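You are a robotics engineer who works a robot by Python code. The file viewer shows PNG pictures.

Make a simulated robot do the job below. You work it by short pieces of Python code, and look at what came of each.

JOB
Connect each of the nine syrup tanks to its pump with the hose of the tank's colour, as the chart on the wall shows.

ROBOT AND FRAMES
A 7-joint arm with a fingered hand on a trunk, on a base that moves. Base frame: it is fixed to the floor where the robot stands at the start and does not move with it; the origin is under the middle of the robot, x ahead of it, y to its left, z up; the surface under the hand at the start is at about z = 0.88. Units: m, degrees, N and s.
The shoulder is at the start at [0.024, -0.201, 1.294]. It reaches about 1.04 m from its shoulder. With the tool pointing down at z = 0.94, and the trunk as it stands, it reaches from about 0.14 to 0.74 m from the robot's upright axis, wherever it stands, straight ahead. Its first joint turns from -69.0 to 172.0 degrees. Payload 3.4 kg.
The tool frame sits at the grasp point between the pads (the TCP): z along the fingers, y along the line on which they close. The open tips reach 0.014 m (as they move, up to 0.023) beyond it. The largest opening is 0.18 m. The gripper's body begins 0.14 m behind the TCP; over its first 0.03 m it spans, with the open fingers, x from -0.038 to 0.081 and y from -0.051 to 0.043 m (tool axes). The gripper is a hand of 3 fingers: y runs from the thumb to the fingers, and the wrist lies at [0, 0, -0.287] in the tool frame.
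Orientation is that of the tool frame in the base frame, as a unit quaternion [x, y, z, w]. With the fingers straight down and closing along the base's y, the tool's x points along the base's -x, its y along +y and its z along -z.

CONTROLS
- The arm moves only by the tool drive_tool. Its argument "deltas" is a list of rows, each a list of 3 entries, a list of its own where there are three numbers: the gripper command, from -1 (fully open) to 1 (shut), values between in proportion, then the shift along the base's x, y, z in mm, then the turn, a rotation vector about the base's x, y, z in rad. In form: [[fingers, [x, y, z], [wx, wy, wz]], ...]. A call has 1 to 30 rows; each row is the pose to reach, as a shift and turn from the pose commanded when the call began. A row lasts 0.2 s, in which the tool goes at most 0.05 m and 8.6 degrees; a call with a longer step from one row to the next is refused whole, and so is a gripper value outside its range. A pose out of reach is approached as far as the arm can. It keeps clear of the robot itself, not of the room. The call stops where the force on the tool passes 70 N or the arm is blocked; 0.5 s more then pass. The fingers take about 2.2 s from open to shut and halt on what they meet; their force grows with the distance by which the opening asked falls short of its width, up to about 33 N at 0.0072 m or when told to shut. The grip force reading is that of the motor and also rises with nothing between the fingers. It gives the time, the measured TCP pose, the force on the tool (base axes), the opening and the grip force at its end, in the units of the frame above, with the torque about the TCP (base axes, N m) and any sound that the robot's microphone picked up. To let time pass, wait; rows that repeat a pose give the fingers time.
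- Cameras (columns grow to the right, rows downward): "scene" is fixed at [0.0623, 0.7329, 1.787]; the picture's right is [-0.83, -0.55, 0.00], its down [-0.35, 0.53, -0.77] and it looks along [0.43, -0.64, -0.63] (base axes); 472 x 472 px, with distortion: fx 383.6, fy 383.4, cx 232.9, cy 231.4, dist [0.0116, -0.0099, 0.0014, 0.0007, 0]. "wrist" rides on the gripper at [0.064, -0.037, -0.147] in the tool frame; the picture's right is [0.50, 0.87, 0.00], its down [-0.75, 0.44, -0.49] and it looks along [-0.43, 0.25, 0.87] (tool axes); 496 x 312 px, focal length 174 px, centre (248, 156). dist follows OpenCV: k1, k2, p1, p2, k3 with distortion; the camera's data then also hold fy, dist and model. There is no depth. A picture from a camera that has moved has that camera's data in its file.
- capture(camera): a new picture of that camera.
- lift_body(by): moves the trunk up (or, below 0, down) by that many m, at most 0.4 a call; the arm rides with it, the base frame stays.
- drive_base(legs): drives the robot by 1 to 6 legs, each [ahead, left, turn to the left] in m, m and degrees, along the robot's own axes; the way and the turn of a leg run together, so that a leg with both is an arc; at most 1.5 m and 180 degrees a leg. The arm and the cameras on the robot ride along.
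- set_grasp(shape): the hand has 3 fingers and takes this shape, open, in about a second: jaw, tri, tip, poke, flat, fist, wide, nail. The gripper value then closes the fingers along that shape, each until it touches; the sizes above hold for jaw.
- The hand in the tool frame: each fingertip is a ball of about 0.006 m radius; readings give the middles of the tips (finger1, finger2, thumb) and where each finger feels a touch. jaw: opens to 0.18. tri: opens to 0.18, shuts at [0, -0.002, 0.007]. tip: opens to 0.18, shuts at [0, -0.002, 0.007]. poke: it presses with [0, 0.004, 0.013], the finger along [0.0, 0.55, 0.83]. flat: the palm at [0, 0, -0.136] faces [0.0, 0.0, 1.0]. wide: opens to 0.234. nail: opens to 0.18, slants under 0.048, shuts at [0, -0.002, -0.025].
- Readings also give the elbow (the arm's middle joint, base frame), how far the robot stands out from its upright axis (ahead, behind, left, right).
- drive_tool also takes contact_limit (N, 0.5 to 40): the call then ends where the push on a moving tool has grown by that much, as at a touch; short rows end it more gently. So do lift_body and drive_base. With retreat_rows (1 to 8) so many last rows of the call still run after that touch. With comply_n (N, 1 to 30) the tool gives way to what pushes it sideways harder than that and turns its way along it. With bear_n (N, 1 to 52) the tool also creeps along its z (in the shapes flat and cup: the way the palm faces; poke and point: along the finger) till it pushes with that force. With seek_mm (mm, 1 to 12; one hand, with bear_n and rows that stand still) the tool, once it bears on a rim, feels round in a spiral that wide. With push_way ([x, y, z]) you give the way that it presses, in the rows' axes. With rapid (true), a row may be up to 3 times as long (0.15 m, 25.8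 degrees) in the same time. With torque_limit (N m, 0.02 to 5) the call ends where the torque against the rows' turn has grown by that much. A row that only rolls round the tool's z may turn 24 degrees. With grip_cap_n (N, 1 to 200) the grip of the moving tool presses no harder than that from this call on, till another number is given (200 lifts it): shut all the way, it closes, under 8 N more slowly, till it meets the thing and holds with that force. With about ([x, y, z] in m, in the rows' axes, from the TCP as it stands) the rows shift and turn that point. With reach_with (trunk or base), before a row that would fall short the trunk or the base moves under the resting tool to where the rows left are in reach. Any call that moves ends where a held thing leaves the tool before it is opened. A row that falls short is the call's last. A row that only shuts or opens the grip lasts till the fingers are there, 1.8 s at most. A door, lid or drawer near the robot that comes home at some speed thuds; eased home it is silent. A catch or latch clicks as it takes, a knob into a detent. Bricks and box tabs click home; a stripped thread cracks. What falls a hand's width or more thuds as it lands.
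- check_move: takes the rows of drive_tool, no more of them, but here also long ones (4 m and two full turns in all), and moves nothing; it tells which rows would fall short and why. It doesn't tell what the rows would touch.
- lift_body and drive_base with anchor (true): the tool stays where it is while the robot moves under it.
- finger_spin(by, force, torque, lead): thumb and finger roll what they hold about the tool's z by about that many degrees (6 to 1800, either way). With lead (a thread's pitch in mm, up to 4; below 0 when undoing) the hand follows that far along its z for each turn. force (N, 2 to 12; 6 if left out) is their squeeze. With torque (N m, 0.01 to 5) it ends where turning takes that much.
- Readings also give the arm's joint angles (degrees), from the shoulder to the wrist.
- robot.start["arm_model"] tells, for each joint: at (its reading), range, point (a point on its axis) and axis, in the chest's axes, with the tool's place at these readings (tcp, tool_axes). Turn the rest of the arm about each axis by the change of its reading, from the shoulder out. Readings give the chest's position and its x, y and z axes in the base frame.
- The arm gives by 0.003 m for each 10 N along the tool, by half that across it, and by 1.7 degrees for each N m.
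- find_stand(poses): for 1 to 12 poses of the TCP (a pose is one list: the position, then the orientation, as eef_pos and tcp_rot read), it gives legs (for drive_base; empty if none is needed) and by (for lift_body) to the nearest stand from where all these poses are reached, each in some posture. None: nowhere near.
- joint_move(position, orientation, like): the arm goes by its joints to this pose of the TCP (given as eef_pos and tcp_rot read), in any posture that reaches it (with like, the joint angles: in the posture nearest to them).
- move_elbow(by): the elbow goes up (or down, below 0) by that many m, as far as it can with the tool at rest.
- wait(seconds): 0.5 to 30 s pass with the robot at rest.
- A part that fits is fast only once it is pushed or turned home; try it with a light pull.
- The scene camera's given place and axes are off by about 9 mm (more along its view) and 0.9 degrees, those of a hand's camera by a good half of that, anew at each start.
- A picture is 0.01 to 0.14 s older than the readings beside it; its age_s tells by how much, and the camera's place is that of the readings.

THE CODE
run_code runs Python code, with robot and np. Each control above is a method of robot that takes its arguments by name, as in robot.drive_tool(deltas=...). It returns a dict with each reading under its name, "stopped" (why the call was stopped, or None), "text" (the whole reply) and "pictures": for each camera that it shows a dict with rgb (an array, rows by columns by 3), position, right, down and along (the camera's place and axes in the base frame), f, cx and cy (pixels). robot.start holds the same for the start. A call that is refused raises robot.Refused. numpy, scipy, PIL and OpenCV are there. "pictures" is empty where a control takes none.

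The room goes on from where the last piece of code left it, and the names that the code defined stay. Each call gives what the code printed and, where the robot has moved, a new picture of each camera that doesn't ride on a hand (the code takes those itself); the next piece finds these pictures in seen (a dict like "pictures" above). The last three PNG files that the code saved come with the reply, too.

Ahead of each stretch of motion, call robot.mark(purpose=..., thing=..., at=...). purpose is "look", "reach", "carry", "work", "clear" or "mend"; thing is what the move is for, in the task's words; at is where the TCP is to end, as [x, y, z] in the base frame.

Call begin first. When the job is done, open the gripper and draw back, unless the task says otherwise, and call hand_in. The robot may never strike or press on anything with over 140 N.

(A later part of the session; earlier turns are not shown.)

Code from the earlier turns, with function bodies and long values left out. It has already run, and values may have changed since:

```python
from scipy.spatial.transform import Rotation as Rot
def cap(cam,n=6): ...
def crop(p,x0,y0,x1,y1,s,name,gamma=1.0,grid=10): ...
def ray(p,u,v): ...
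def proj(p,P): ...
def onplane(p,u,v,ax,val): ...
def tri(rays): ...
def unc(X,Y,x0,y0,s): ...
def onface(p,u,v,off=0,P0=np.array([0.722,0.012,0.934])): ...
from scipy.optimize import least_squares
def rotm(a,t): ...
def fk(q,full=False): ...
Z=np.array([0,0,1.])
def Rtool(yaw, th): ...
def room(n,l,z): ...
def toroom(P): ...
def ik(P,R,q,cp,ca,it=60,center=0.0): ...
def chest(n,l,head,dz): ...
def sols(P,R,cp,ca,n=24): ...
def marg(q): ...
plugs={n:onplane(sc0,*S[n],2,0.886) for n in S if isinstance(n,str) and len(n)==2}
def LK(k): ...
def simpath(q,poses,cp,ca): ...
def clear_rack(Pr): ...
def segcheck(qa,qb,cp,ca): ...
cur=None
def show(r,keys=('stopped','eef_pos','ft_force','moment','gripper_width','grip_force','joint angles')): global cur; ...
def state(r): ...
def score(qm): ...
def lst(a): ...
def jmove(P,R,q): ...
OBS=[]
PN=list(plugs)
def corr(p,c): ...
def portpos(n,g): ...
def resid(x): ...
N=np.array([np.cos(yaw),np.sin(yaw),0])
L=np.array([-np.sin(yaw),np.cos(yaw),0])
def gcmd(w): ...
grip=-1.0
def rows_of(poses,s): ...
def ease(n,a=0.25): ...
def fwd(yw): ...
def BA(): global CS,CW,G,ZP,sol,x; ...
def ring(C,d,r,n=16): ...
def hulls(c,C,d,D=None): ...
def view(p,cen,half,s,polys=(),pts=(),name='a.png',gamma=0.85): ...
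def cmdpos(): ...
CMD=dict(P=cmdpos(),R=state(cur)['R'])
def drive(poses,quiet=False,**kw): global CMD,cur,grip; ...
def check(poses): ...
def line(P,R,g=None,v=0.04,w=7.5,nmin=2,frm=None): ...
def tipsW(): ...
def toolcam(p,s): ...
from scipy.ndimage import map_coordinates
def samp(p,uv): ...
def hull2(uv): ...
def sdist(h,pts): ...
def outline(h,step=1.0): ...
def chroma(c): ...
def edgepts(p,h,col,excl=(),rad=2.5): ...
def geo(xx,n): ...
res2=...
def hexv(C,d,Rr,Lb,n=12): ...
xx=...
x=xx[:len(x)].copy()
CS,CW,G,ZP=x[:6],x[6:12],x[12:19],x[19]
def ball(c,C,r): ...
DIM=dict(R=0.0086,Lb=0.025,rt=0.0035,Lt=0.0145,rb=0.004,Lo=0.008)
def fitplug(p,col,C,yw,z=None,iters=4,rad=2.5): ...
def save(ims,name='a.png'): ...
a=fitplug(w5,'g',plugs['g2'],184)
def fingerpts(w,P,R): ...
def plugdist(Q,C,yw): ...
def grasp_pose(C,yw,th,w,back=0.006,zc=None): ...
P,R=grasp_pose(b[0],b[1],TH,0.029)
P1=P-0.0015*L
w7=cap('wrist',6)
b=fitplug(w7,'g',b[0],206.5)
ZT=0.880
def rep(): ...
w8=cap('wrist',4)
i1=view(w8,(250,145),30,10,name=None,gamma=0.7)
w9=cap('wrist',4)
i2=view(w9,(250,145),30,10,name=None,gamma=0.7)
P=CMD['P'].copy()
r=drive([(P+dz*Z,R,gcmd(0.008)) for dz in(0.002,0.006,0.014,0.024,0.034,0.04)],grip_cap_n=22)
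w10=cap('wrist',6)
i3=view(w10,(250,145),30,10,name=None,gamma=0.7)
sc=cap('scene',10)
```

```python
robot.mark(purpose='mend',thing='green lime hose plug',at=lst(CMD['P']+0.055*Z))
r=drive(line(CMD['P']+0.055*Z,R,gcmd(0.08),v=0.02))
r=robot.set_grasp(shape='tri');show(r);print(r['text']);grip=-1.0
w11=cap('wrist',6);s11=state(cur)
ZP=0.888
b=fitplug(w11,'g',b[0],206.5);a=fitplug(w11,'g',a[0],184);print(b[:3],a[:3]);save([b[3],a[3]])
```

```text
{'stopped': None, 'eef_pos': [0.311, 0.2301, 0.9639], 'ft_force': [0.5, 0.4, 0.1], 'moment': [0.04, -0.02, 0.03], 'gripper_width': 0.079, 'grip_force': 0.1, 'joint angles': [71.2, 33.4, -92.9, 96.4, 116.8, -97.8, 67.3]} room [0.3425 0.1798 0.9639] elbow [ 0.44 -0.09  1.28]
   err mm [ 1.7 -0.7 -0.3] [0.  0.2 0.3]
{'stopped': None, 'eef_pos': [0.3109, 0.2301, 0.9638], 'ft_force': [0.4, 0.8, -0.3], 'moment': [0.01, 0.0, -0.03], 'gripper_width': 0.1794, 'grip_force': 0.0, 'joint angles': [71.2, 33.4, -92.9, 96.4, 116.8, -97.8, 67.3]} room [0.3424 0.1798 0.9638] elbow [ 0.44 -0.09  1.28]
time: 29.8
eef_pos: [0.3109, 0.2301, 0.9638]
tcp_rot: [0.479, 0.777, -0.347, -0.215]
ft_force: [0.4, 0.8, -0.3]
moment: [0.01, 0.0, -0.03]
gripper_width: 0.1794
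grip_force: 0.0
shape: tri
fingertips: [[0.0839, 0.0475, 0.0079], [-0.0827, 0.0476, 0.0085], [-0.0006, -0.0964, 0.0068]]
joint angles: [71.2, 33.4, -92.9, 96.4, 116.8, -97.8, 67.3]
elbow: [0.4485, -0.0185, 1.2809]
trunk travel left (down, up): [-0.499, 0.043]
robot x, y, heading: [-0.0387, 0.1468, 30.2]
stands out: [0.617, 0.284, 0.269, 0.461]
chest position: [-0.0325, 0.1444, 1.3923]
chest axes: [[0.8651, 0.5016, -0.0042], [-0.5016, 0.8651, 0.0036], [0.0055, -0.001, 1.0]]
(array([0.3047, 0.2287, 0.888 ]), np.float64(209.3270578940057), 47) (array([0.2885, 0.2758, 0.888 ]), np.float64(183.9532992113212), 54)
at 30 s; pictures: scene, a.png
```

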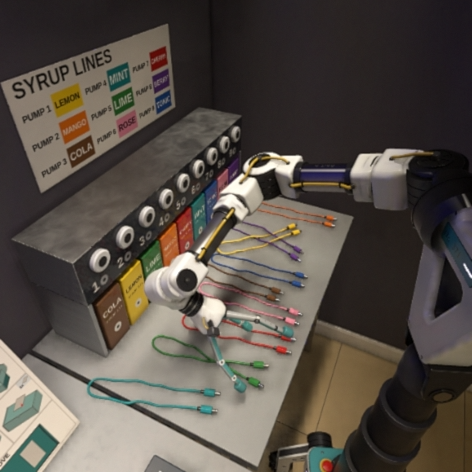

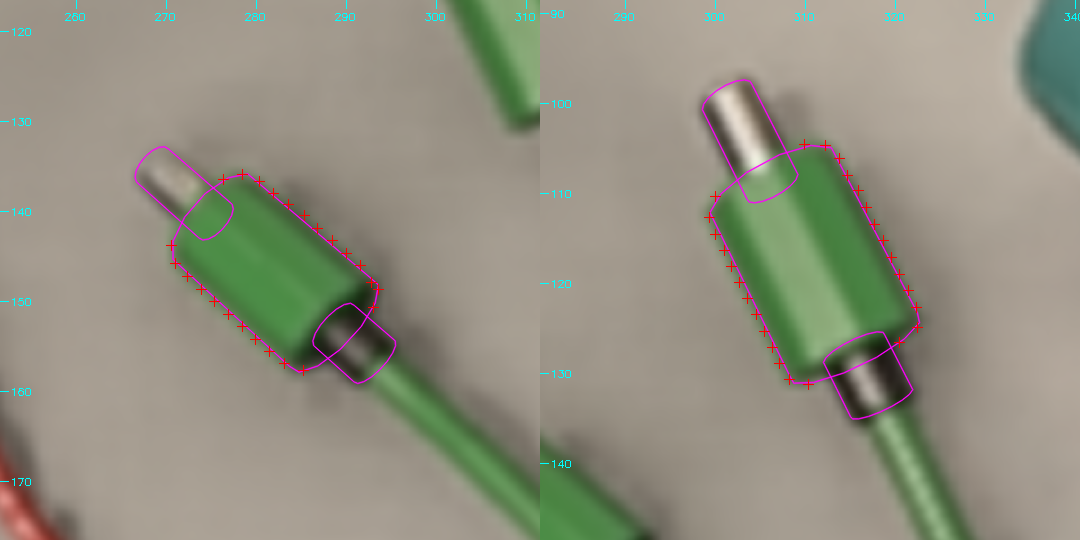

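```python
so=least_squares(lambda v:np.r_[res2(v),10*(v[19]-0.888)/0.003,10*(v[19]-0.888)/0.003],xx,x_scale='jac',max_nfev=15);xx=so.x
x=xx[:len(x)].copy();CS,CW,G,ZP=x[:6],x[6:12],x[12:19],x[19];print(CW,G,ZP,xx[len(x):len(x)+2])
for i,n in enumerate(PN): plugs[n]=np.r_[x[20+2*i:22+2*i],ZP]
DIM.update(R=0.0085,Lb=0.0247)
b=fitplug(w11,'g',b[0],209);a=fitplug(w11,'g',a[0],184);print(b[:3],a[:3])
TH=52
P,R=grasp_pose(b[0],b[1],TH,0.029,back=0.005,zc=0.8873);print(plugdist(fingerpts(0.029,P,R),a[0],a[1])*1000)
robot.mark(purpose='reach',thing='green lime hose plug',at=lst(P))
ps=line(P+0.035*Z,R,gcmd(0.029),nmin=9)
ps+=line(P+0.004*Z,R,gcmd(0.029),v=0.012,frm=dict(P=P+0.035*Z,R=R))
r=drive(ps);rep()
r=drive([(P+dz*Z,R,grip) for dz in (0.001,-0.001,-0.003,-0.005)],contact_limit=5);rep()
w12=cap('wrist',6);b=fitplug(w12,'g',b[0],b[1]);print(b[:3]);save([b[3]])
print(tipsW(),(tipsW()[:2].mean(0)-b[0])@fwd(b[1]),(tipsW()[:2].mean(0)-b[0])@fwd(b[1]+90))
```

```text
[-0.0052  0.0011 -0.0175  0.0009  0.0003 -0.0037] [ 0.7132  0.0148  0.1532  0.0898  0.9395  1.1205 -0.0009] 0.8879463130534876 [0.0086 0.025 ]
(array([0.305 , 0.2276, 0.8879]), np.float64(209.1322567746812), 45) (array([0.2889, 0.2752, 0.8879]), np.float64(183.7997451090332), 53)
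[ 2.2063 -1.864  26.4905]
{'stopped': None, 'eef_pos': [0.3095, 0.2308, 0.9032], 'ft_force': [0.3, -0.1, -0.4], 'moment': [0.0, 0.02, -0.01], 'gripper_width': 0.0283, 'grip_force': 0.1, 'joint angles': [66.3, 27.2, -95.6, 84.5, 114.7, -99.1, 58.7]} room [0.3412 0.1807 0.9032] elbow [ 0.43 -0.05  1.25]
   err mm [-0.1  0.6 -0.7] [0.1 0.2 0. ]
   tips [[0.0184, 0.01, 0.0072], [-0.0178, 0.0099, 0.0071], [-0.0001, -0.0205, 0.0071]] W [0.891 0.891 0.915] meanF None
{'stopped': "stopped in row 4: the force on the tool changed by as much as was asked; the commanded pose now lies on the row's line, as far along as the tool got", 'eef_pos': [0.3109, 0.2302, 0.8994], 'ft_force': [-0.1, -1.2, 4.1], 'moment': [0.03, 0.02, 0.02], 'gripper_width': 0.0276, 'grip_force': 0.1, 'joint angles': [65.8, 26.8, -95.6, 83.4, 114.1, -99.0, 58.0]} room [0.3425 0.1799 0.8994] elbow [ 0.43 -0.05  1.24]
    touch [[0.0204, 0.014, 0.0095], [-0.0157, 0.0121, 0.0138], None]
   err mm [ 0.9 -0.1  1.7] [0.2 0.1 0.1]
   tips [[0.0184, 0.0089, 0.0072], [-0.0186, 0.0094, 0.0074], [-0.0001, -0.0205, 0.0071]] W [0.888  0.8874 0.9112] meanF None
(array([0.305 , 0.2267, 0.8879]), np.float64(209.90947408367924), 37)
[[0.3017 0.2462 0.888 ]
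 [0.3199 0.214  0.8874]
 [0.2951 0.2212 0.9112]] -0.006754808656731051 8.068750827114213e-07
at 35 s; pictures: scene, a.png
```

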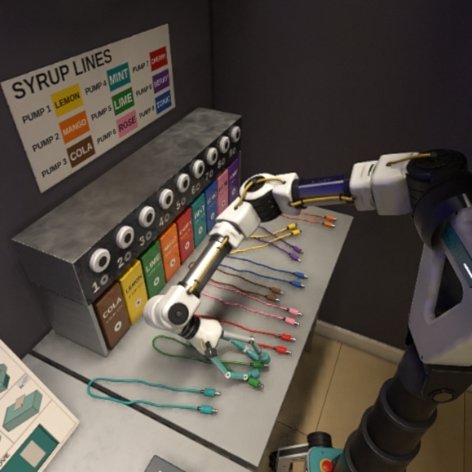

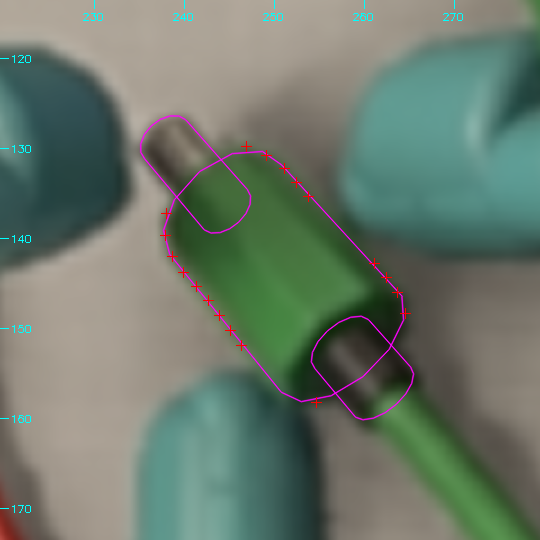

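```python
P=CMD['P'].copy();R=CMD['R']
r=drive([(P-0.002*Z,R,grip),(P-0.0035*Z,R,gcmd(0.021)),(P-0.0045*Z,R,gcmd(0.016)),(P-0.0045*Z,R,gcmd(0.016)),(P-0.0045*Z,R,gcmd(0.016))],grip_cap_n=8);rep()
w13=cap('wrist',4);i1=view(w13,(250,145),30,10,name=None,gamma=0.7)
robot.mark(purpose='carry',thing='green lime hose plug',at=lst(portpos('lime',G)-0.02*N))
r=drive([(P+dz*Z,R,grip) for dz in(-0.002,0.003,0.010,0.018,0.026,0.03)]);rep()
w14=cap('wrist',4);i2=view(w14,(250,145),30,10,name=None,gamma=0.7)
save([i1,i2])
sc=cap('scene',10);view(sc,(250,355),30,14,name='b.png');
```

```text
{'stopped': None, 'eef_pos': [0.3106, 0.2318, 0.8932], 'ft_force': [0.4, 0.3, 4.5], 'moment': [0.1, 0.01, -0.01], 'gripper_width': 0.0213, 'grip_force': 7.9, 'joint angles': [65.5, 26.5, -95.6, 82.9, 113.8, -98.7, 57.7]} room [0.3424 0.1816 0.8932] elbow [ 0.43 -0.04  1.25]
    touch [[0.0122, 0.0053, 0.0035], [-0.0073, 0.0053, 0.0057], [0.0001, -0.0086, 0.0083]]
   err mm [ 0.6  1.5 -0. ] [ 0.5  0.1 -0.1]
   tips [[0.0124, 0.0036, 0.0064], [-0.0116, 0.0048, 0.007], [-0.0003, -0.0122, 0.0052]] W [0.8865 0.885  0.8996] meanF [0.4, 1.19, 4.31]
{'stopped': None, 'eef_pos': [0.3101, 0.2305, 0.9276], 'ft_force': [0.0, 0.3, -0.9], 'moment': [0.02, 0.01, -0.03], 'gripper_width': 0.0184, 'grip_force': 8.0, 'joint angles': [67.7, 28.5, -94.3, 87.3, 115.9, -100.3, 60.9]} room [0.3417 0.1804 0.9276] elbow [ 0.44 -0.05  1.26]
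    touch [[0.0077, 0.0042, 0.0054], [-0.0079, 0.0051, 0.006], [0.0001, -0.007, 0.0074]]
   err mm [ 0.1  0.2 -0.1] [0.1 0.1 0.1]
   tips [[0.0119, 0.0053, 0.0062], [-0.0116, 0.0048, 0.007], [-0.0001, -0.0103, 0.0046]] W [0.9196 0.9195 0.9329] meanF None
at 37 s; pictures: scene, a.png, b.png
```

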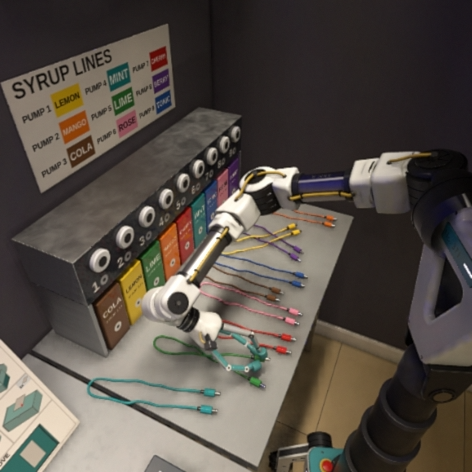

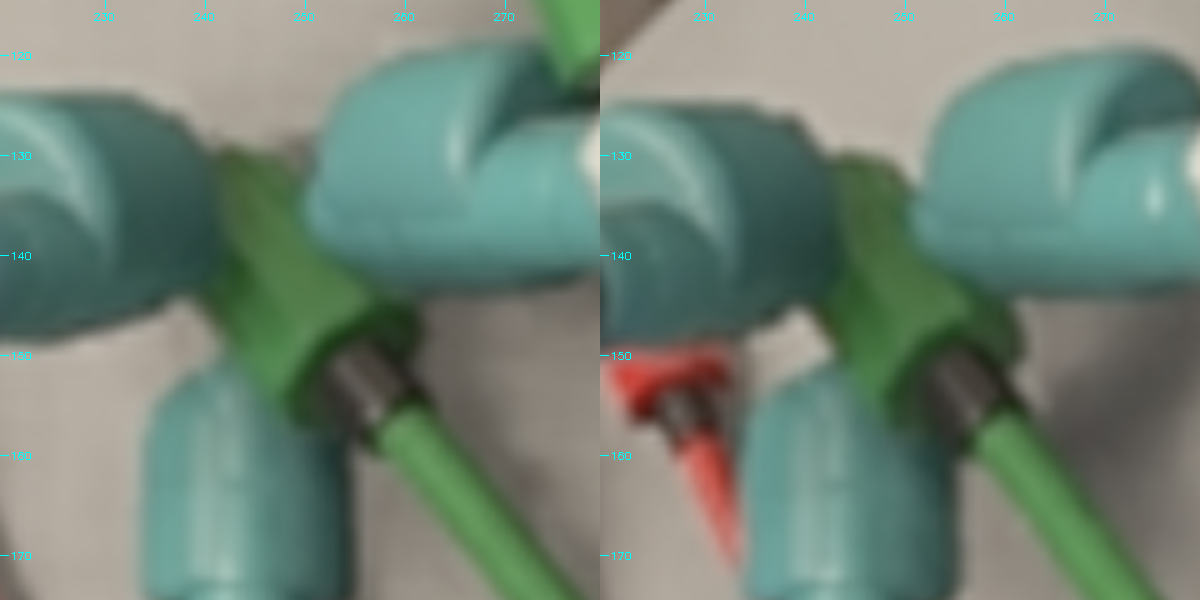

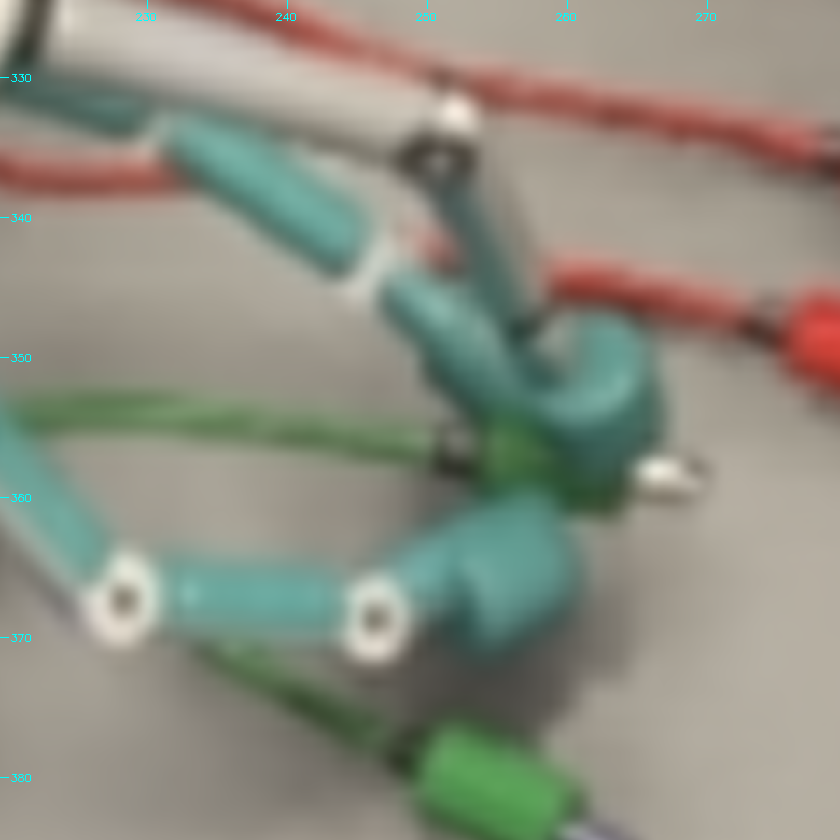

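```python
P=CMD['P'].copy()
r=drive([(P+dz*Z,R,gcmd(0.010)) for dz in(0.003,0.007,0.012,0.017,0.02)],grip_cap_n=16);rep()
w15=cap('wrist',8);s15=state(cur);i3=view(w15,(250,145),30,10,name=None,gamma=0.7)
save([i2,i3])
sc15=cap('scene',12);view(sc15,(250,355),30,14,name='b.png');
```

```text
{'stopped': None, 'eef_pos': [0.3107, 0.2317, 0.9483], 'ft_force': [-0.2, -0.8, -0.1], 'moment': [0.02, 0.0, 0.03], 'gripper_width': 0.0184, 'grip_force': 15.7, 'joint angles': [69.0, 29.6, -93.4, 89.5, 117.3, -101.2, 62.6]} room [0.3425 0.1814 0.9483] elbow [ 0.44 -0.06  1.27]
    touch [[0.0079, 0.0039, 0.0063], [-0.0079, 0.0044, 0.0059], [0.0003, -0.0041, 0.0049]]
   err mm [0.7 1.4 0.6] [0.1 0.1 0.1]
   tips [[0.0117, 0.0039, 0.0061], [-0.0116, 0.0048, 0.007], [0.0006, -0.0065, 0.004]] W [0.9415 0.9402 0.951 ] meanF None
at 43 s; pictures: scene, a.png, b.png
```

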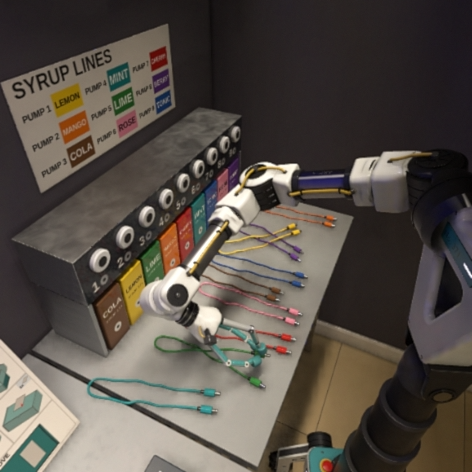

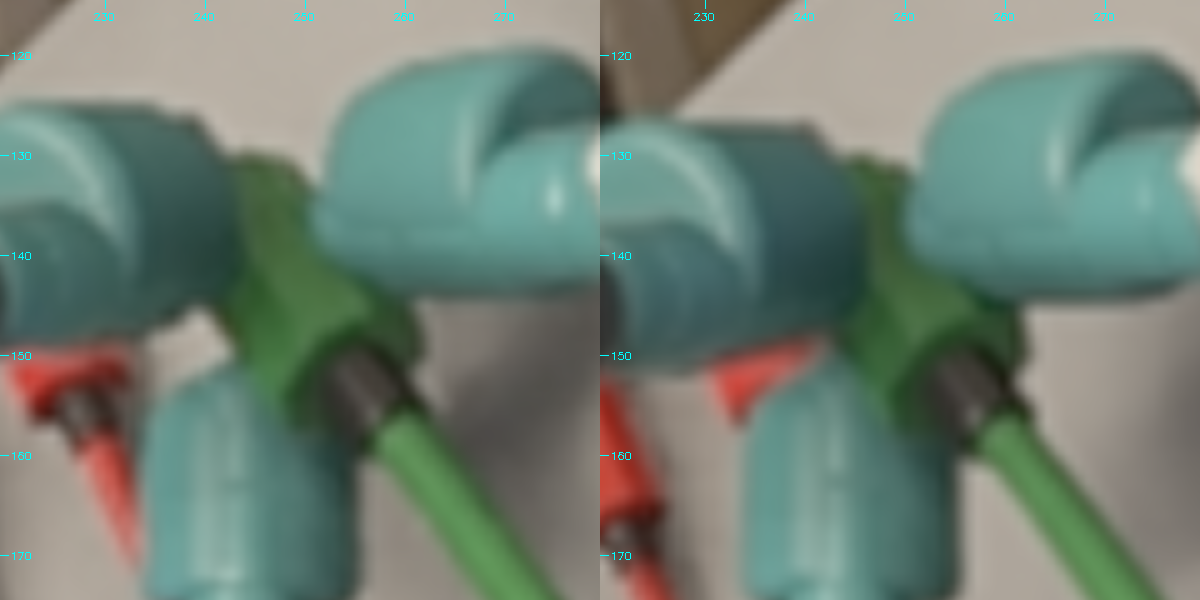

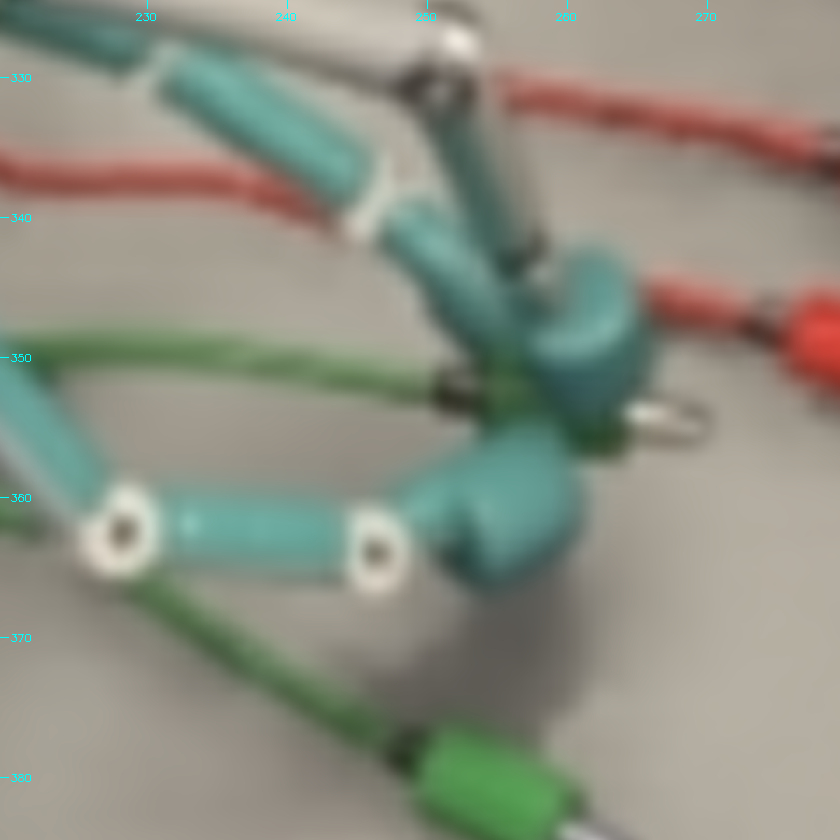

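```python
def inhand_axis(v):
    # v: tool-frame centre (3), lean th (deg), yaw (deg toward tool +x)
    th,ps=np.radians(v[3]),np.radians(v[4]);return v[:3],np.array([np.sin(ps),-np.cos(th)*np.cos(ps),np.sin(th)*np.cos(ps)])
def toW(v,s):
    C,d=inhand_axis(v);return s['P']+s['R']@C,s['R']@d
# scene-camera offset near the hand, from the finger's joint discs is unknown; use the bundle calibration
cw=corr(w15,CW);cs=corr(sc15,CS);tips=np.array(cur['fingertips'])
def rs(v):
    C,d=toW(v,s15);Ct,dt=inhand_axis(v)
    r=[(proj(cw,C-d*0.0204)[0]-[259.5,157])/0.5,(proj(cw,C-d*0.0124)[0]-[255.5,151.7])/0.5]
    a=proj(cs,C+d*0.027)[0]-unc(706,425,220,325,14);b=proj(cs,C-d*0.0204)[0]-unc(432,390,220,325,14)
    r+=[(a+b)/2/1.0,(a-b)/0.3]
    dist=np.linalg.norm(np.cross(tips-Ct,dt),axis=1);r.append((dist-0.0123)/0.0008)
    h=hulls(cw,C,d);r.append([sdist(h[1],np.array([[240.2,126.8]]))[0]/0.5,sdist(h[0],np.array([[246.5,129.8]]))[0]/0.5])
    return np.concatenate(r)
so=least_squares(rs,[0,0,0.01,55,0],x_scale=[.001,.001,.001,2,2]);v15=so.x;print(v15,np.sqrt(np.diag(np.linalg.inv(so.jac.T@so.jac))),so.fun.round(1))
C,d=toW(v15,s15);print('tip in tool',inhand_axis(v15)[0]+0.027*inhand_axis(v15)[1])
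save([view(w15,(250,145),30,12,hulls(cw,C,d),name=None,gamma=0.7),view(sc15,(258,353),20,18,hulls(cs,C,d),name=None)])
```

```text
[-0.0004  0.003   0.0106 55.7513  0.7808] [0.0005 0.0007 0.0003 3.8571 2.5365] [ 0.2  0.3 -0.1 -0.2 -0.3 -0.5 -2.5 -0.3 -0.  -1.4 -0.9 -1.  -0.2]
tip in tool [-0.     -0.0122  0.0329]
at 43 s; pictures: a.png
```

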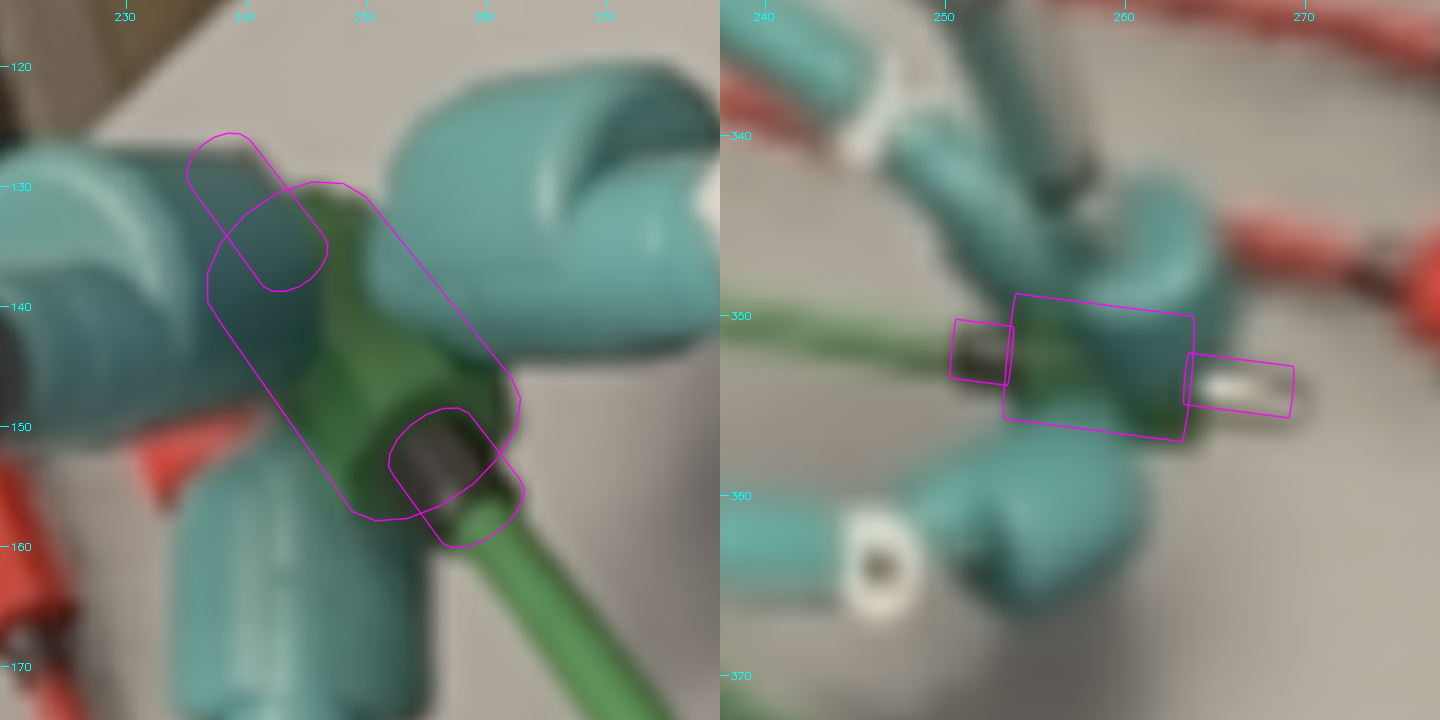

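```python
yaw=G[2]; N=np.array([np.cos(yaw),np.sin(yaw),0]); L=np.array([-np.sin(yaw),np.cos(yaw),0]); YAW=np.degrees(yaw)
NF=portpos('cherry',G)@N;print('face n',NF)
def yawth(R):
    f=np.cross(Z,R[:,0]);yw=np.degrees(np.arctan2(f[1],f[0]));yw=(yw-60)%360+60
    return yw,np.degrees(np.arccos(-R[2,2]))
HP=np.array([[0,-0.012,0.033],[0,-0.062,-0.068],[0.054,0.031,-0.068],[-0.054,0.031,-0.068],[0.07,-0.04,-0.15],[0,0,-0.16],[0,0,-0.287],[0,0,-0.33]]);HR=np.array([0,0.01,0.01,0.01,0.02,0.05,0.06,0.05])
def handclear(P,R):
    Q=toroom(HP@R.T+P);dn=np.where(Q[:,2]+HR>1.15,NF-0.022,NF)-Q[:,0]
    d=np.sqrt(np.maximum(dn,0)**2+np.maximum(Q[:,1]-0.335,0)**2+np.maximum(Q[:,2]-1.23,0)**2)-HR
    return min(d.min(),(Q[:,1]-HR+0.655).min()),(Q[:,2]-HR-ZT).min()
def bez(ctrl,t):
    c=[np.array(p,float) for p in ctrl]
    while len(c)>1: c=[a+(b-a)*t for a,b in zip(c,c[1:])]
    return c[0]
def arc(ctrl,y0,y1,t0,t1,g,t_a=0.0,t_b=1.0,v=0.042,w=7.8,a=0.2,gfun=None):
    for n in range(4,61):
        ps=[];ts=ease(n,a)
        for t in ts:
            u=np.clip((t-t_a)/(t_b-t_a),0,1)
            ps.append((bez(ctrl,t),Rtool(y0+(y1-y0)*u,t0+(t1-t0)*u),g if gfun is None else gfun(t)))
        al=[(ctrl[0],Rtool(y0,t0),0)]+ps
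        if max(np.linalg.norm(b[0]-a_[0]) for a_,b in zip(al,al[1:]))<v and max(Rot.from_matrix(b[1]@a_[1].T).magnitude() for a_,b in zip(al,al[1:]))<np.radians(w): return ps
def report(ps):
    cl=np.array([handclear(P,R) for P,R,g in ps]);print('rows',len(ps),'clear rack %.3f table %.3f'%tuple(cl.min(0)),'|',check(ps[:30]).split('\nfingertips')[0])
TIP=np.array([0,-0.012,0.033]);THE=56.5
Rp=Rtool(YAW,THE);port=portpos('lime',G);Pe=port-0.028*N-Rp@TIP
y0,t0=yawth(CMD['R']);P0=CMD['P']
ps=arc([P0,P0+0.12*Z+0.03*N,Pe-0.13*N+0.09*Z,Pe],y0,360+YAW,t0,THE,grip,0,0.97)
report(ps)
```

```text
face n 0.7070870277666134
rows 27 clear rack 0.028 table 0.058 | every row is in reach
at 45 s; pictures: scene
```

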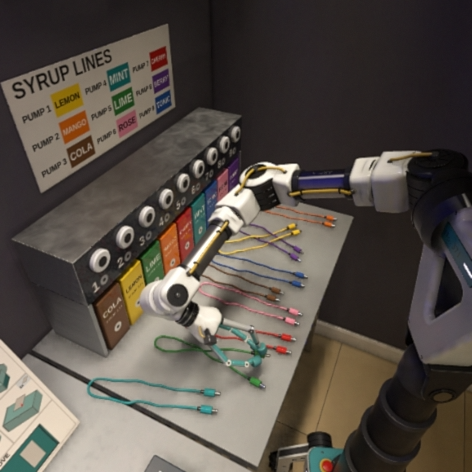

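```python
r=drive(ps);rep();print(r['time'])
w16=cap('wrist',4);s16=state(cur);sc16=cap('scene',6)
cw=corr(w16,CW);cs=corr(sc16,CS);C,d=toW(v15,s16)
def pring(c,P,r): return proj(c,ring(P,N,r,24))
save([view(w16,(240,130),40,10,hulls(cw,C,d)+[pring(cw,port,0.0035),pring(cw,port,0.011)],name=None,gamma=0.7),view(sc16,proj(cs,C)[0],25,16,hulls(cs,C,d)+[pring(cs,port,0.011)],name=None)])
crop(w16,0,0,496,312,3,'b.png',0.8,grid=20);
```

```text
{'stopped': None, 'eef_pos': [0.6238, 0.1826, 0.9469], 'ft_force': [0.4, 1.2, -0.7], 'moment': [0.0, 0.0, -0.01], 'gripper_width': 0.0147, 'grip_force': 16.3, 'joint angles': [82.7, 48.9, -141.3, 115.6, -3.6, -77.5, -43.4]} room [0.6444 0.0853 0.9469] elbow [ 0.42 -0.19  1.34]
    touch [[0.008, 0.0045, 0.0062], [-0.0087, 0.0058, 0.0054], [-0.0003, -0.0028, 0.0068]]
   err mm [-0.6 -0.3 -0.8] [ 0.  -0.2  0.1]
   tips [[0.0124, 0.0045, 0.0052], [-0.0117, 0.0055, 0.0064], [-0.0002, -0.0066, 0.005]] W [0.9403 0.9388 0.9497] meanF None
53.6
at 54 s; pictures: scene, a.png, b.png
```

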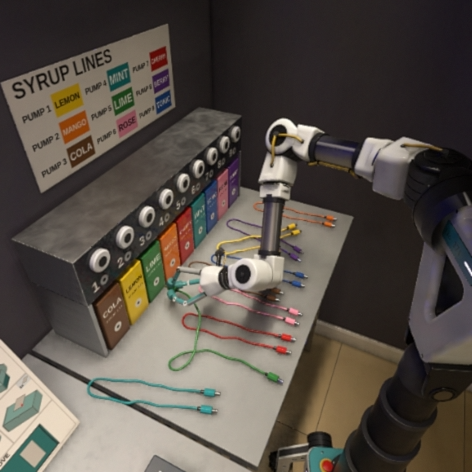

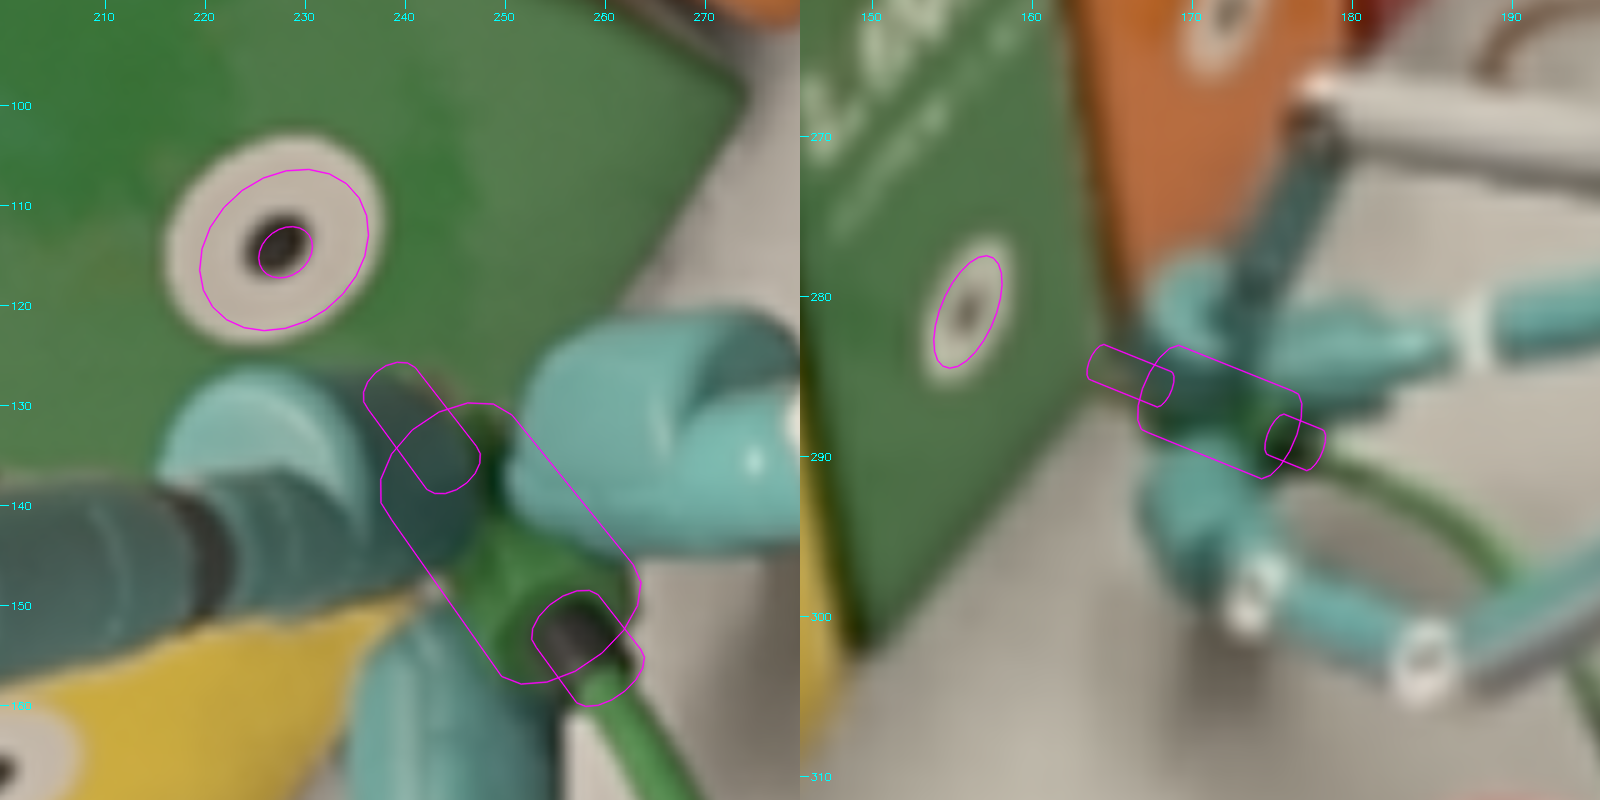

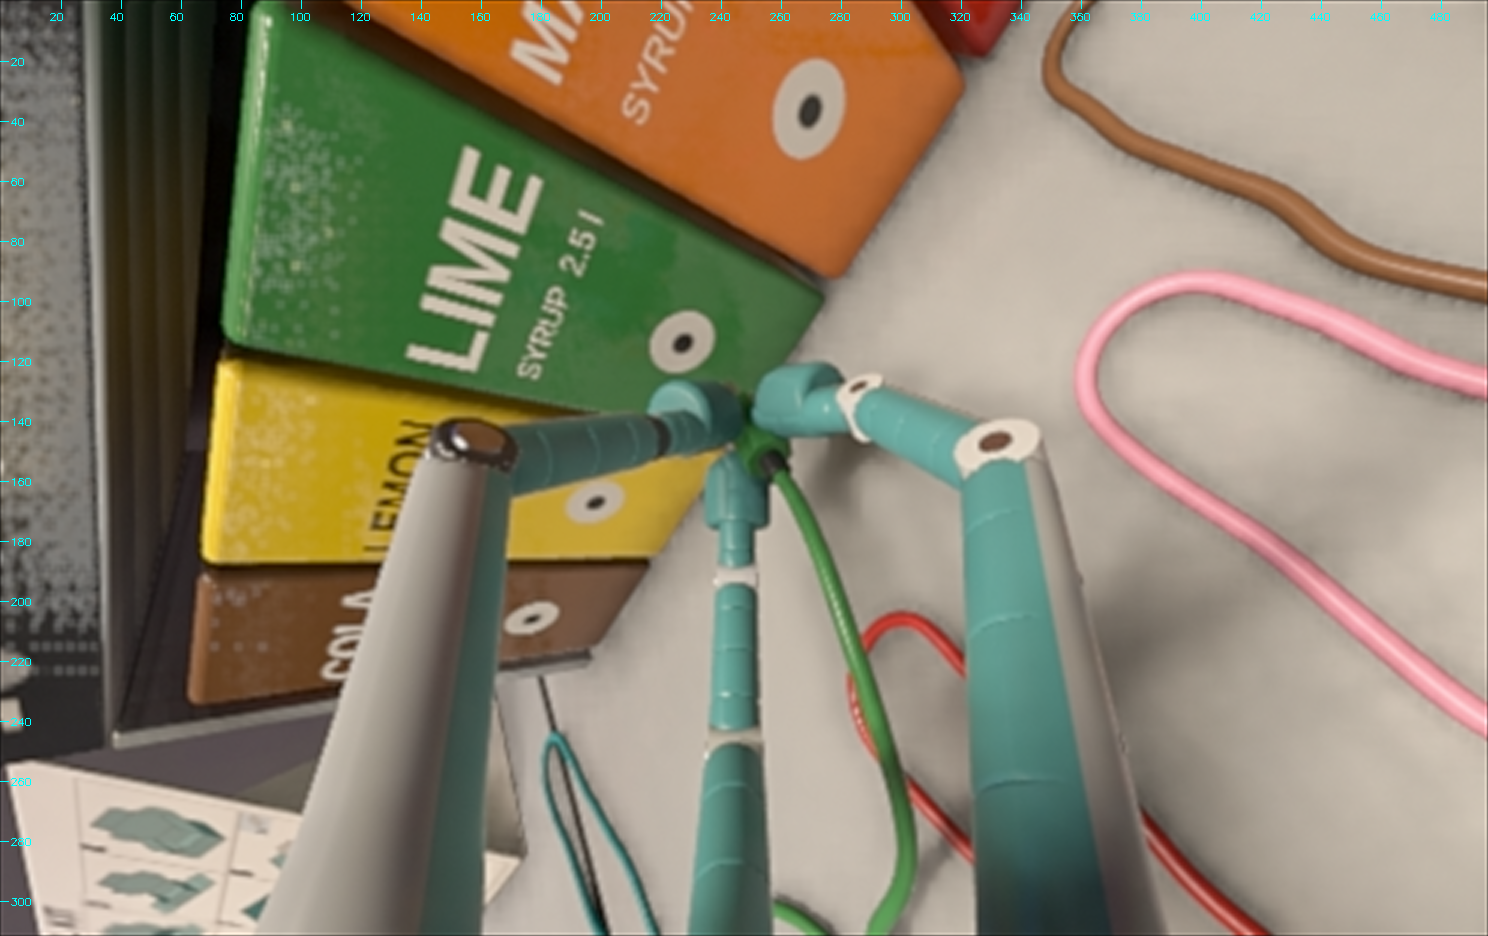

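```python
def ringcentre(p,P,r=0.014):
    c=corr(p,CW);uv0=proj(c,P)[0];o=np.zeros(2)
    for it in range(4):
        h=pring(c,P,r)+o;Q,Nn=outline(h,0.8);ts=np.arange(-2.5,2.51,0.25);d=[];nn=[]
        for a,n in zip(Q,Nn):
            v=samp(p,a+np.outer(ts,n));vi=samp(p,uv0+o+(a-uv0-o)*0.68);w=vi-v[-1]
            if np.linalg.norm(chroma(vi))>0.06 or np.linalg.norm(w)<25 or vi.mean()<50: continue
            s=(v-v[-1])@w/(w@w);k=np.where((s[:-1]>0.5)&(s[1:]<=0.5))[0]
            if len(k)==0: continue
            k=k[-1];d.append(ts[k]+0.25*(s[k]-0.5)/(s[k]-s[k+1]));nn.append(np.r_[n,1])
        if len(d)<12: return None
        so=least_squares(lambda z:np.array(nn)@z-d,[0,0,0],loss='soft_l1',f_scale=0.2);o=o+so.x[:2]
    if len(d)<0.6*len(Q): return None
    return uv0+o,o,so.x[2],len(d)/len(Q),np.std(so.fun)
for n in('mango','lime','lemon','cola'):
    rc=ringcentre(w16,portpos(n,G));print(n,rc)
    if rc: OBS.append((w16,n,rc[0],0.2))
def BA2():
    global xx,x,CS,CW,G,ZP
    so=least_squares(lambda v:np.r_[res2(v),(v[19]-0.888)/0.0003],xx,x_scale='jac',max_nfev=10);xx=so.x
    x=xx[:len(x)].copy();CS,CW,G,ZP=x[:6],x[6:12],x[12:19],x[19];print('CW',CW,'G',G,np.degrees(G[2]),'rms',np.sqrt(np.mean(so.fun**2)))
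BA2()
cw=corr(w16,CW)
for p,n,uv,sg in OBS:
    if p is w16: print(n,proj(cw,portpos(n,G))[0]-uv)
save([view(w15,(251,143),22,18,name=None,gamma=0.55),view(w16,(251,143),22,18,name=None,gamma=0.55)])
```

```text
Traceback (most recent call last):
  File "code38", line 17, in <module>
    rc=ringcentre(w16,portpos(n,G));print(n,rc)
  File "code38", line 7, in ringcentre
    v=samp(p,a+np.outer(ts,n));vi=samp(p,uv0+o+(a-uv0-o)*0.68);w=vi-v[-1]
                                  ~~~~^^^^^^^^^^^^^^^^^^^^^^^^
  File "code24", line 4, in samp
    uv=np.asarray(uv);return np.stack([map_coordinates(p['rgb'][:,:,k],[uv[...,1],uv[...,0]],order=1,mode='nearest') for k in range(3)],-1)
                                       ~~~~~~~~~~~~~~~^^^^^^^^^^^^^^^^^^^^^^^^^^^^^^^^^^^^^^^^^^^^^^^^^^^^^^^^^^^^^^
RuntimeError: input and output rank must be > 0
at 54 s; pictures: none, as the robot has not moved
```

```python
def samp(p,uv):
    uv=np.asarray(uv,float);f=uv.reshape(-1,2)
    return np.stack([map_coordinates(p['rgb'][:,:,k],[f[:,1],f[:,0]],order=1,mode='nearest') for k in range(3)],-1).reshape(uv.shape[:-1]+(3,))
for n in('mango','lime','lemon','cola'):
    rc=ringcentre(w16,portpos(n,G));print(n,rc)
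    if rc: OBS.append((w16,n,rc[0],0.2))
def BA2():
    global xx,x,CS,CW,G,ZP
    so=least_squares(lambda v:np.r_[res2(v),(v[19]-0.888)/0.0003],xx,x_scale='jac',max_nfev=10);xx=so.x
    x=xx[:len(x)].copy();CS,CW,G,ZP=x[:6],x[6:12],x[12:19],x[19];print('CW',CW,'G',G,np.degrees(G[2]),'rms',np.sqrt(np.mean(so.fun**2)))
BA2()
cw=corr(w16,CW)
for p,n,uv,sg in OBS:
    if p is w16: print(n,proj(cw,portpos(n,G))[0]-uv)
save([view(w15,(251,143),22,18,name=None,gamma=0.55),view(w16,(251,143),22,18,name=None,gamma=0.55)])
```

```text
mango (array([269.3576,  36.7106]), array([-1.3342, -1.0886]), np.float64(0.026959747029278367), 1.0, np.float64(0.13664786109796817))
lime (array([227.143, 113.9  ]), array([-0.9359, -0.8543]), np.float64(0.08577442626258354), 1.0, np.float64(0.12067086805627483))
lemon (array([198.1597, 166.6444]), array([-0.5651, -1.1208]), np.float64(0.3130079682827737), 1.0, np.float64(0.4988696310731535))
cola (array([176.9758, 205.7009]), array([-0.2988, -0.8016]), np.float64(0.09272237364170191), 1.0, np.float64(0.09361295047015021))
CW [-0.005   0.0001 -0.0179  0.0013  0.0008 -0.0042] G [ 0.7139  0.0148  0.1527  0.0898  0.9404  1.1213 -0.0015] 8.750938877313695 rms 0.5901675636421351
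mango [0.2626 0.1016]
lime [ 0.1274 -0.0904]
lemon [-0.0641  0.2087]
cola [-0.2004 -0.0848]
at 54 s; pictures: a.png
```

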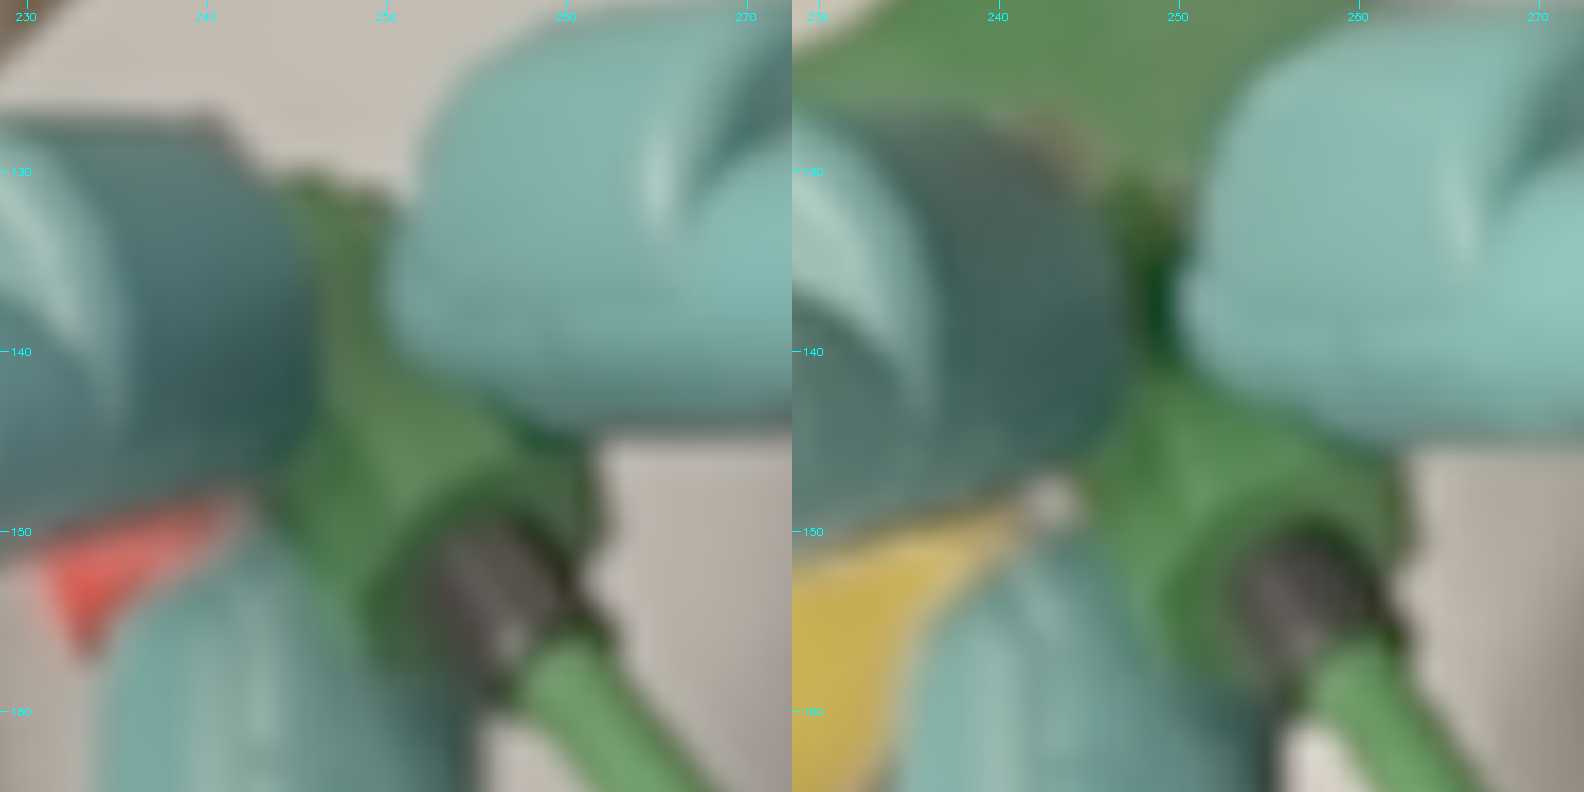

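```python
def fit_inhand(p,s,tips,boot_end,boot_start,tip_pts,body_pts,v0=(0,0.003,0.0105,58,0)):
    cw=corr(p,CW)
    def rs(v):
        C,d=toW(v,s);Ct,dt=inhand_axis(v);h=hulls(cw,C,d)
        r=[(proj(cw,C-d*0.0204)[0]-boot_end)/0.5,(proj(cw,C-d*0.0124)[0]-boot_start)/0.6]
        dist=np.linalg.norm(np.cross(tips-Ct,dt),axis=1);r.append((dist-0.0122)/[0.0007,0.0007,0.0012])
        if len(tip_pts): r.append(sdist(h[1],np.array(tip_pts,float))/0.5)
        if len(body_pts): r.append(sdist(h[0],np.array(body_pts,float))/0.5)
        r.append([v[4]/1.5]);return np.concatenate(r)
    so=least_squares(rs,v0,x_scale=[.001,.001,.001,2,2]);v=so.x
    C,d=toW(v,s);Ct,dt=inhand_axis(v)
    print(v,np.sqrt(np.diag(np.linalg.inv(so.jac.T@so.jac))),so.fun.round(1),'tip',Ct+0.027*dt)
    return v,view(p,(251,143),22,18,hulls(cw,C,d),name=None,gamma=0.55)
v15,i1=fit_inhand(w15,s15,tips,[260,157.3],[255.7,152],[[240.2,126.6],[242.3,129.3]],[[262.2,149],[246,130],[248.5,154],[244,148]])
v16,i2=fit_inhand(w16,s16,np.array(cur['fingertips']),[260.2,157.2],[256.2,152.3],[[243,127.2],[245.3,130]],[[263,149],[247.5,130],[249,154],[245,148]])
save([i1,i2])
```

```text
[-0.0001  0.0033  0.0097 54.5554  0.9648] [0.0003 0.0004 0.0005 2.8683 1.403 ] [ 0.4 -0.3  0.4 -0.7 -0.3 -1.1 -0.7 -1.  -1.  -1.7 -0.9 -2.3 -1.9  0.6] tip [ 0.0004 -0.0123  0.0317]
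[-0.0003  0.0043  0.0114 59.7641  1.3599] [0.0002 0.0002 0.0004 2.0152 1.123 ] [-0.  -0.8  0.5 -1.6  1.4 -1.2  0.4 -1.6 -1.  -1.8 -0.4 -1.4 -0.9  0.9] tip [ 0.0003 -0.0093  0.0347]
at 54 s; pictures: a.png
```

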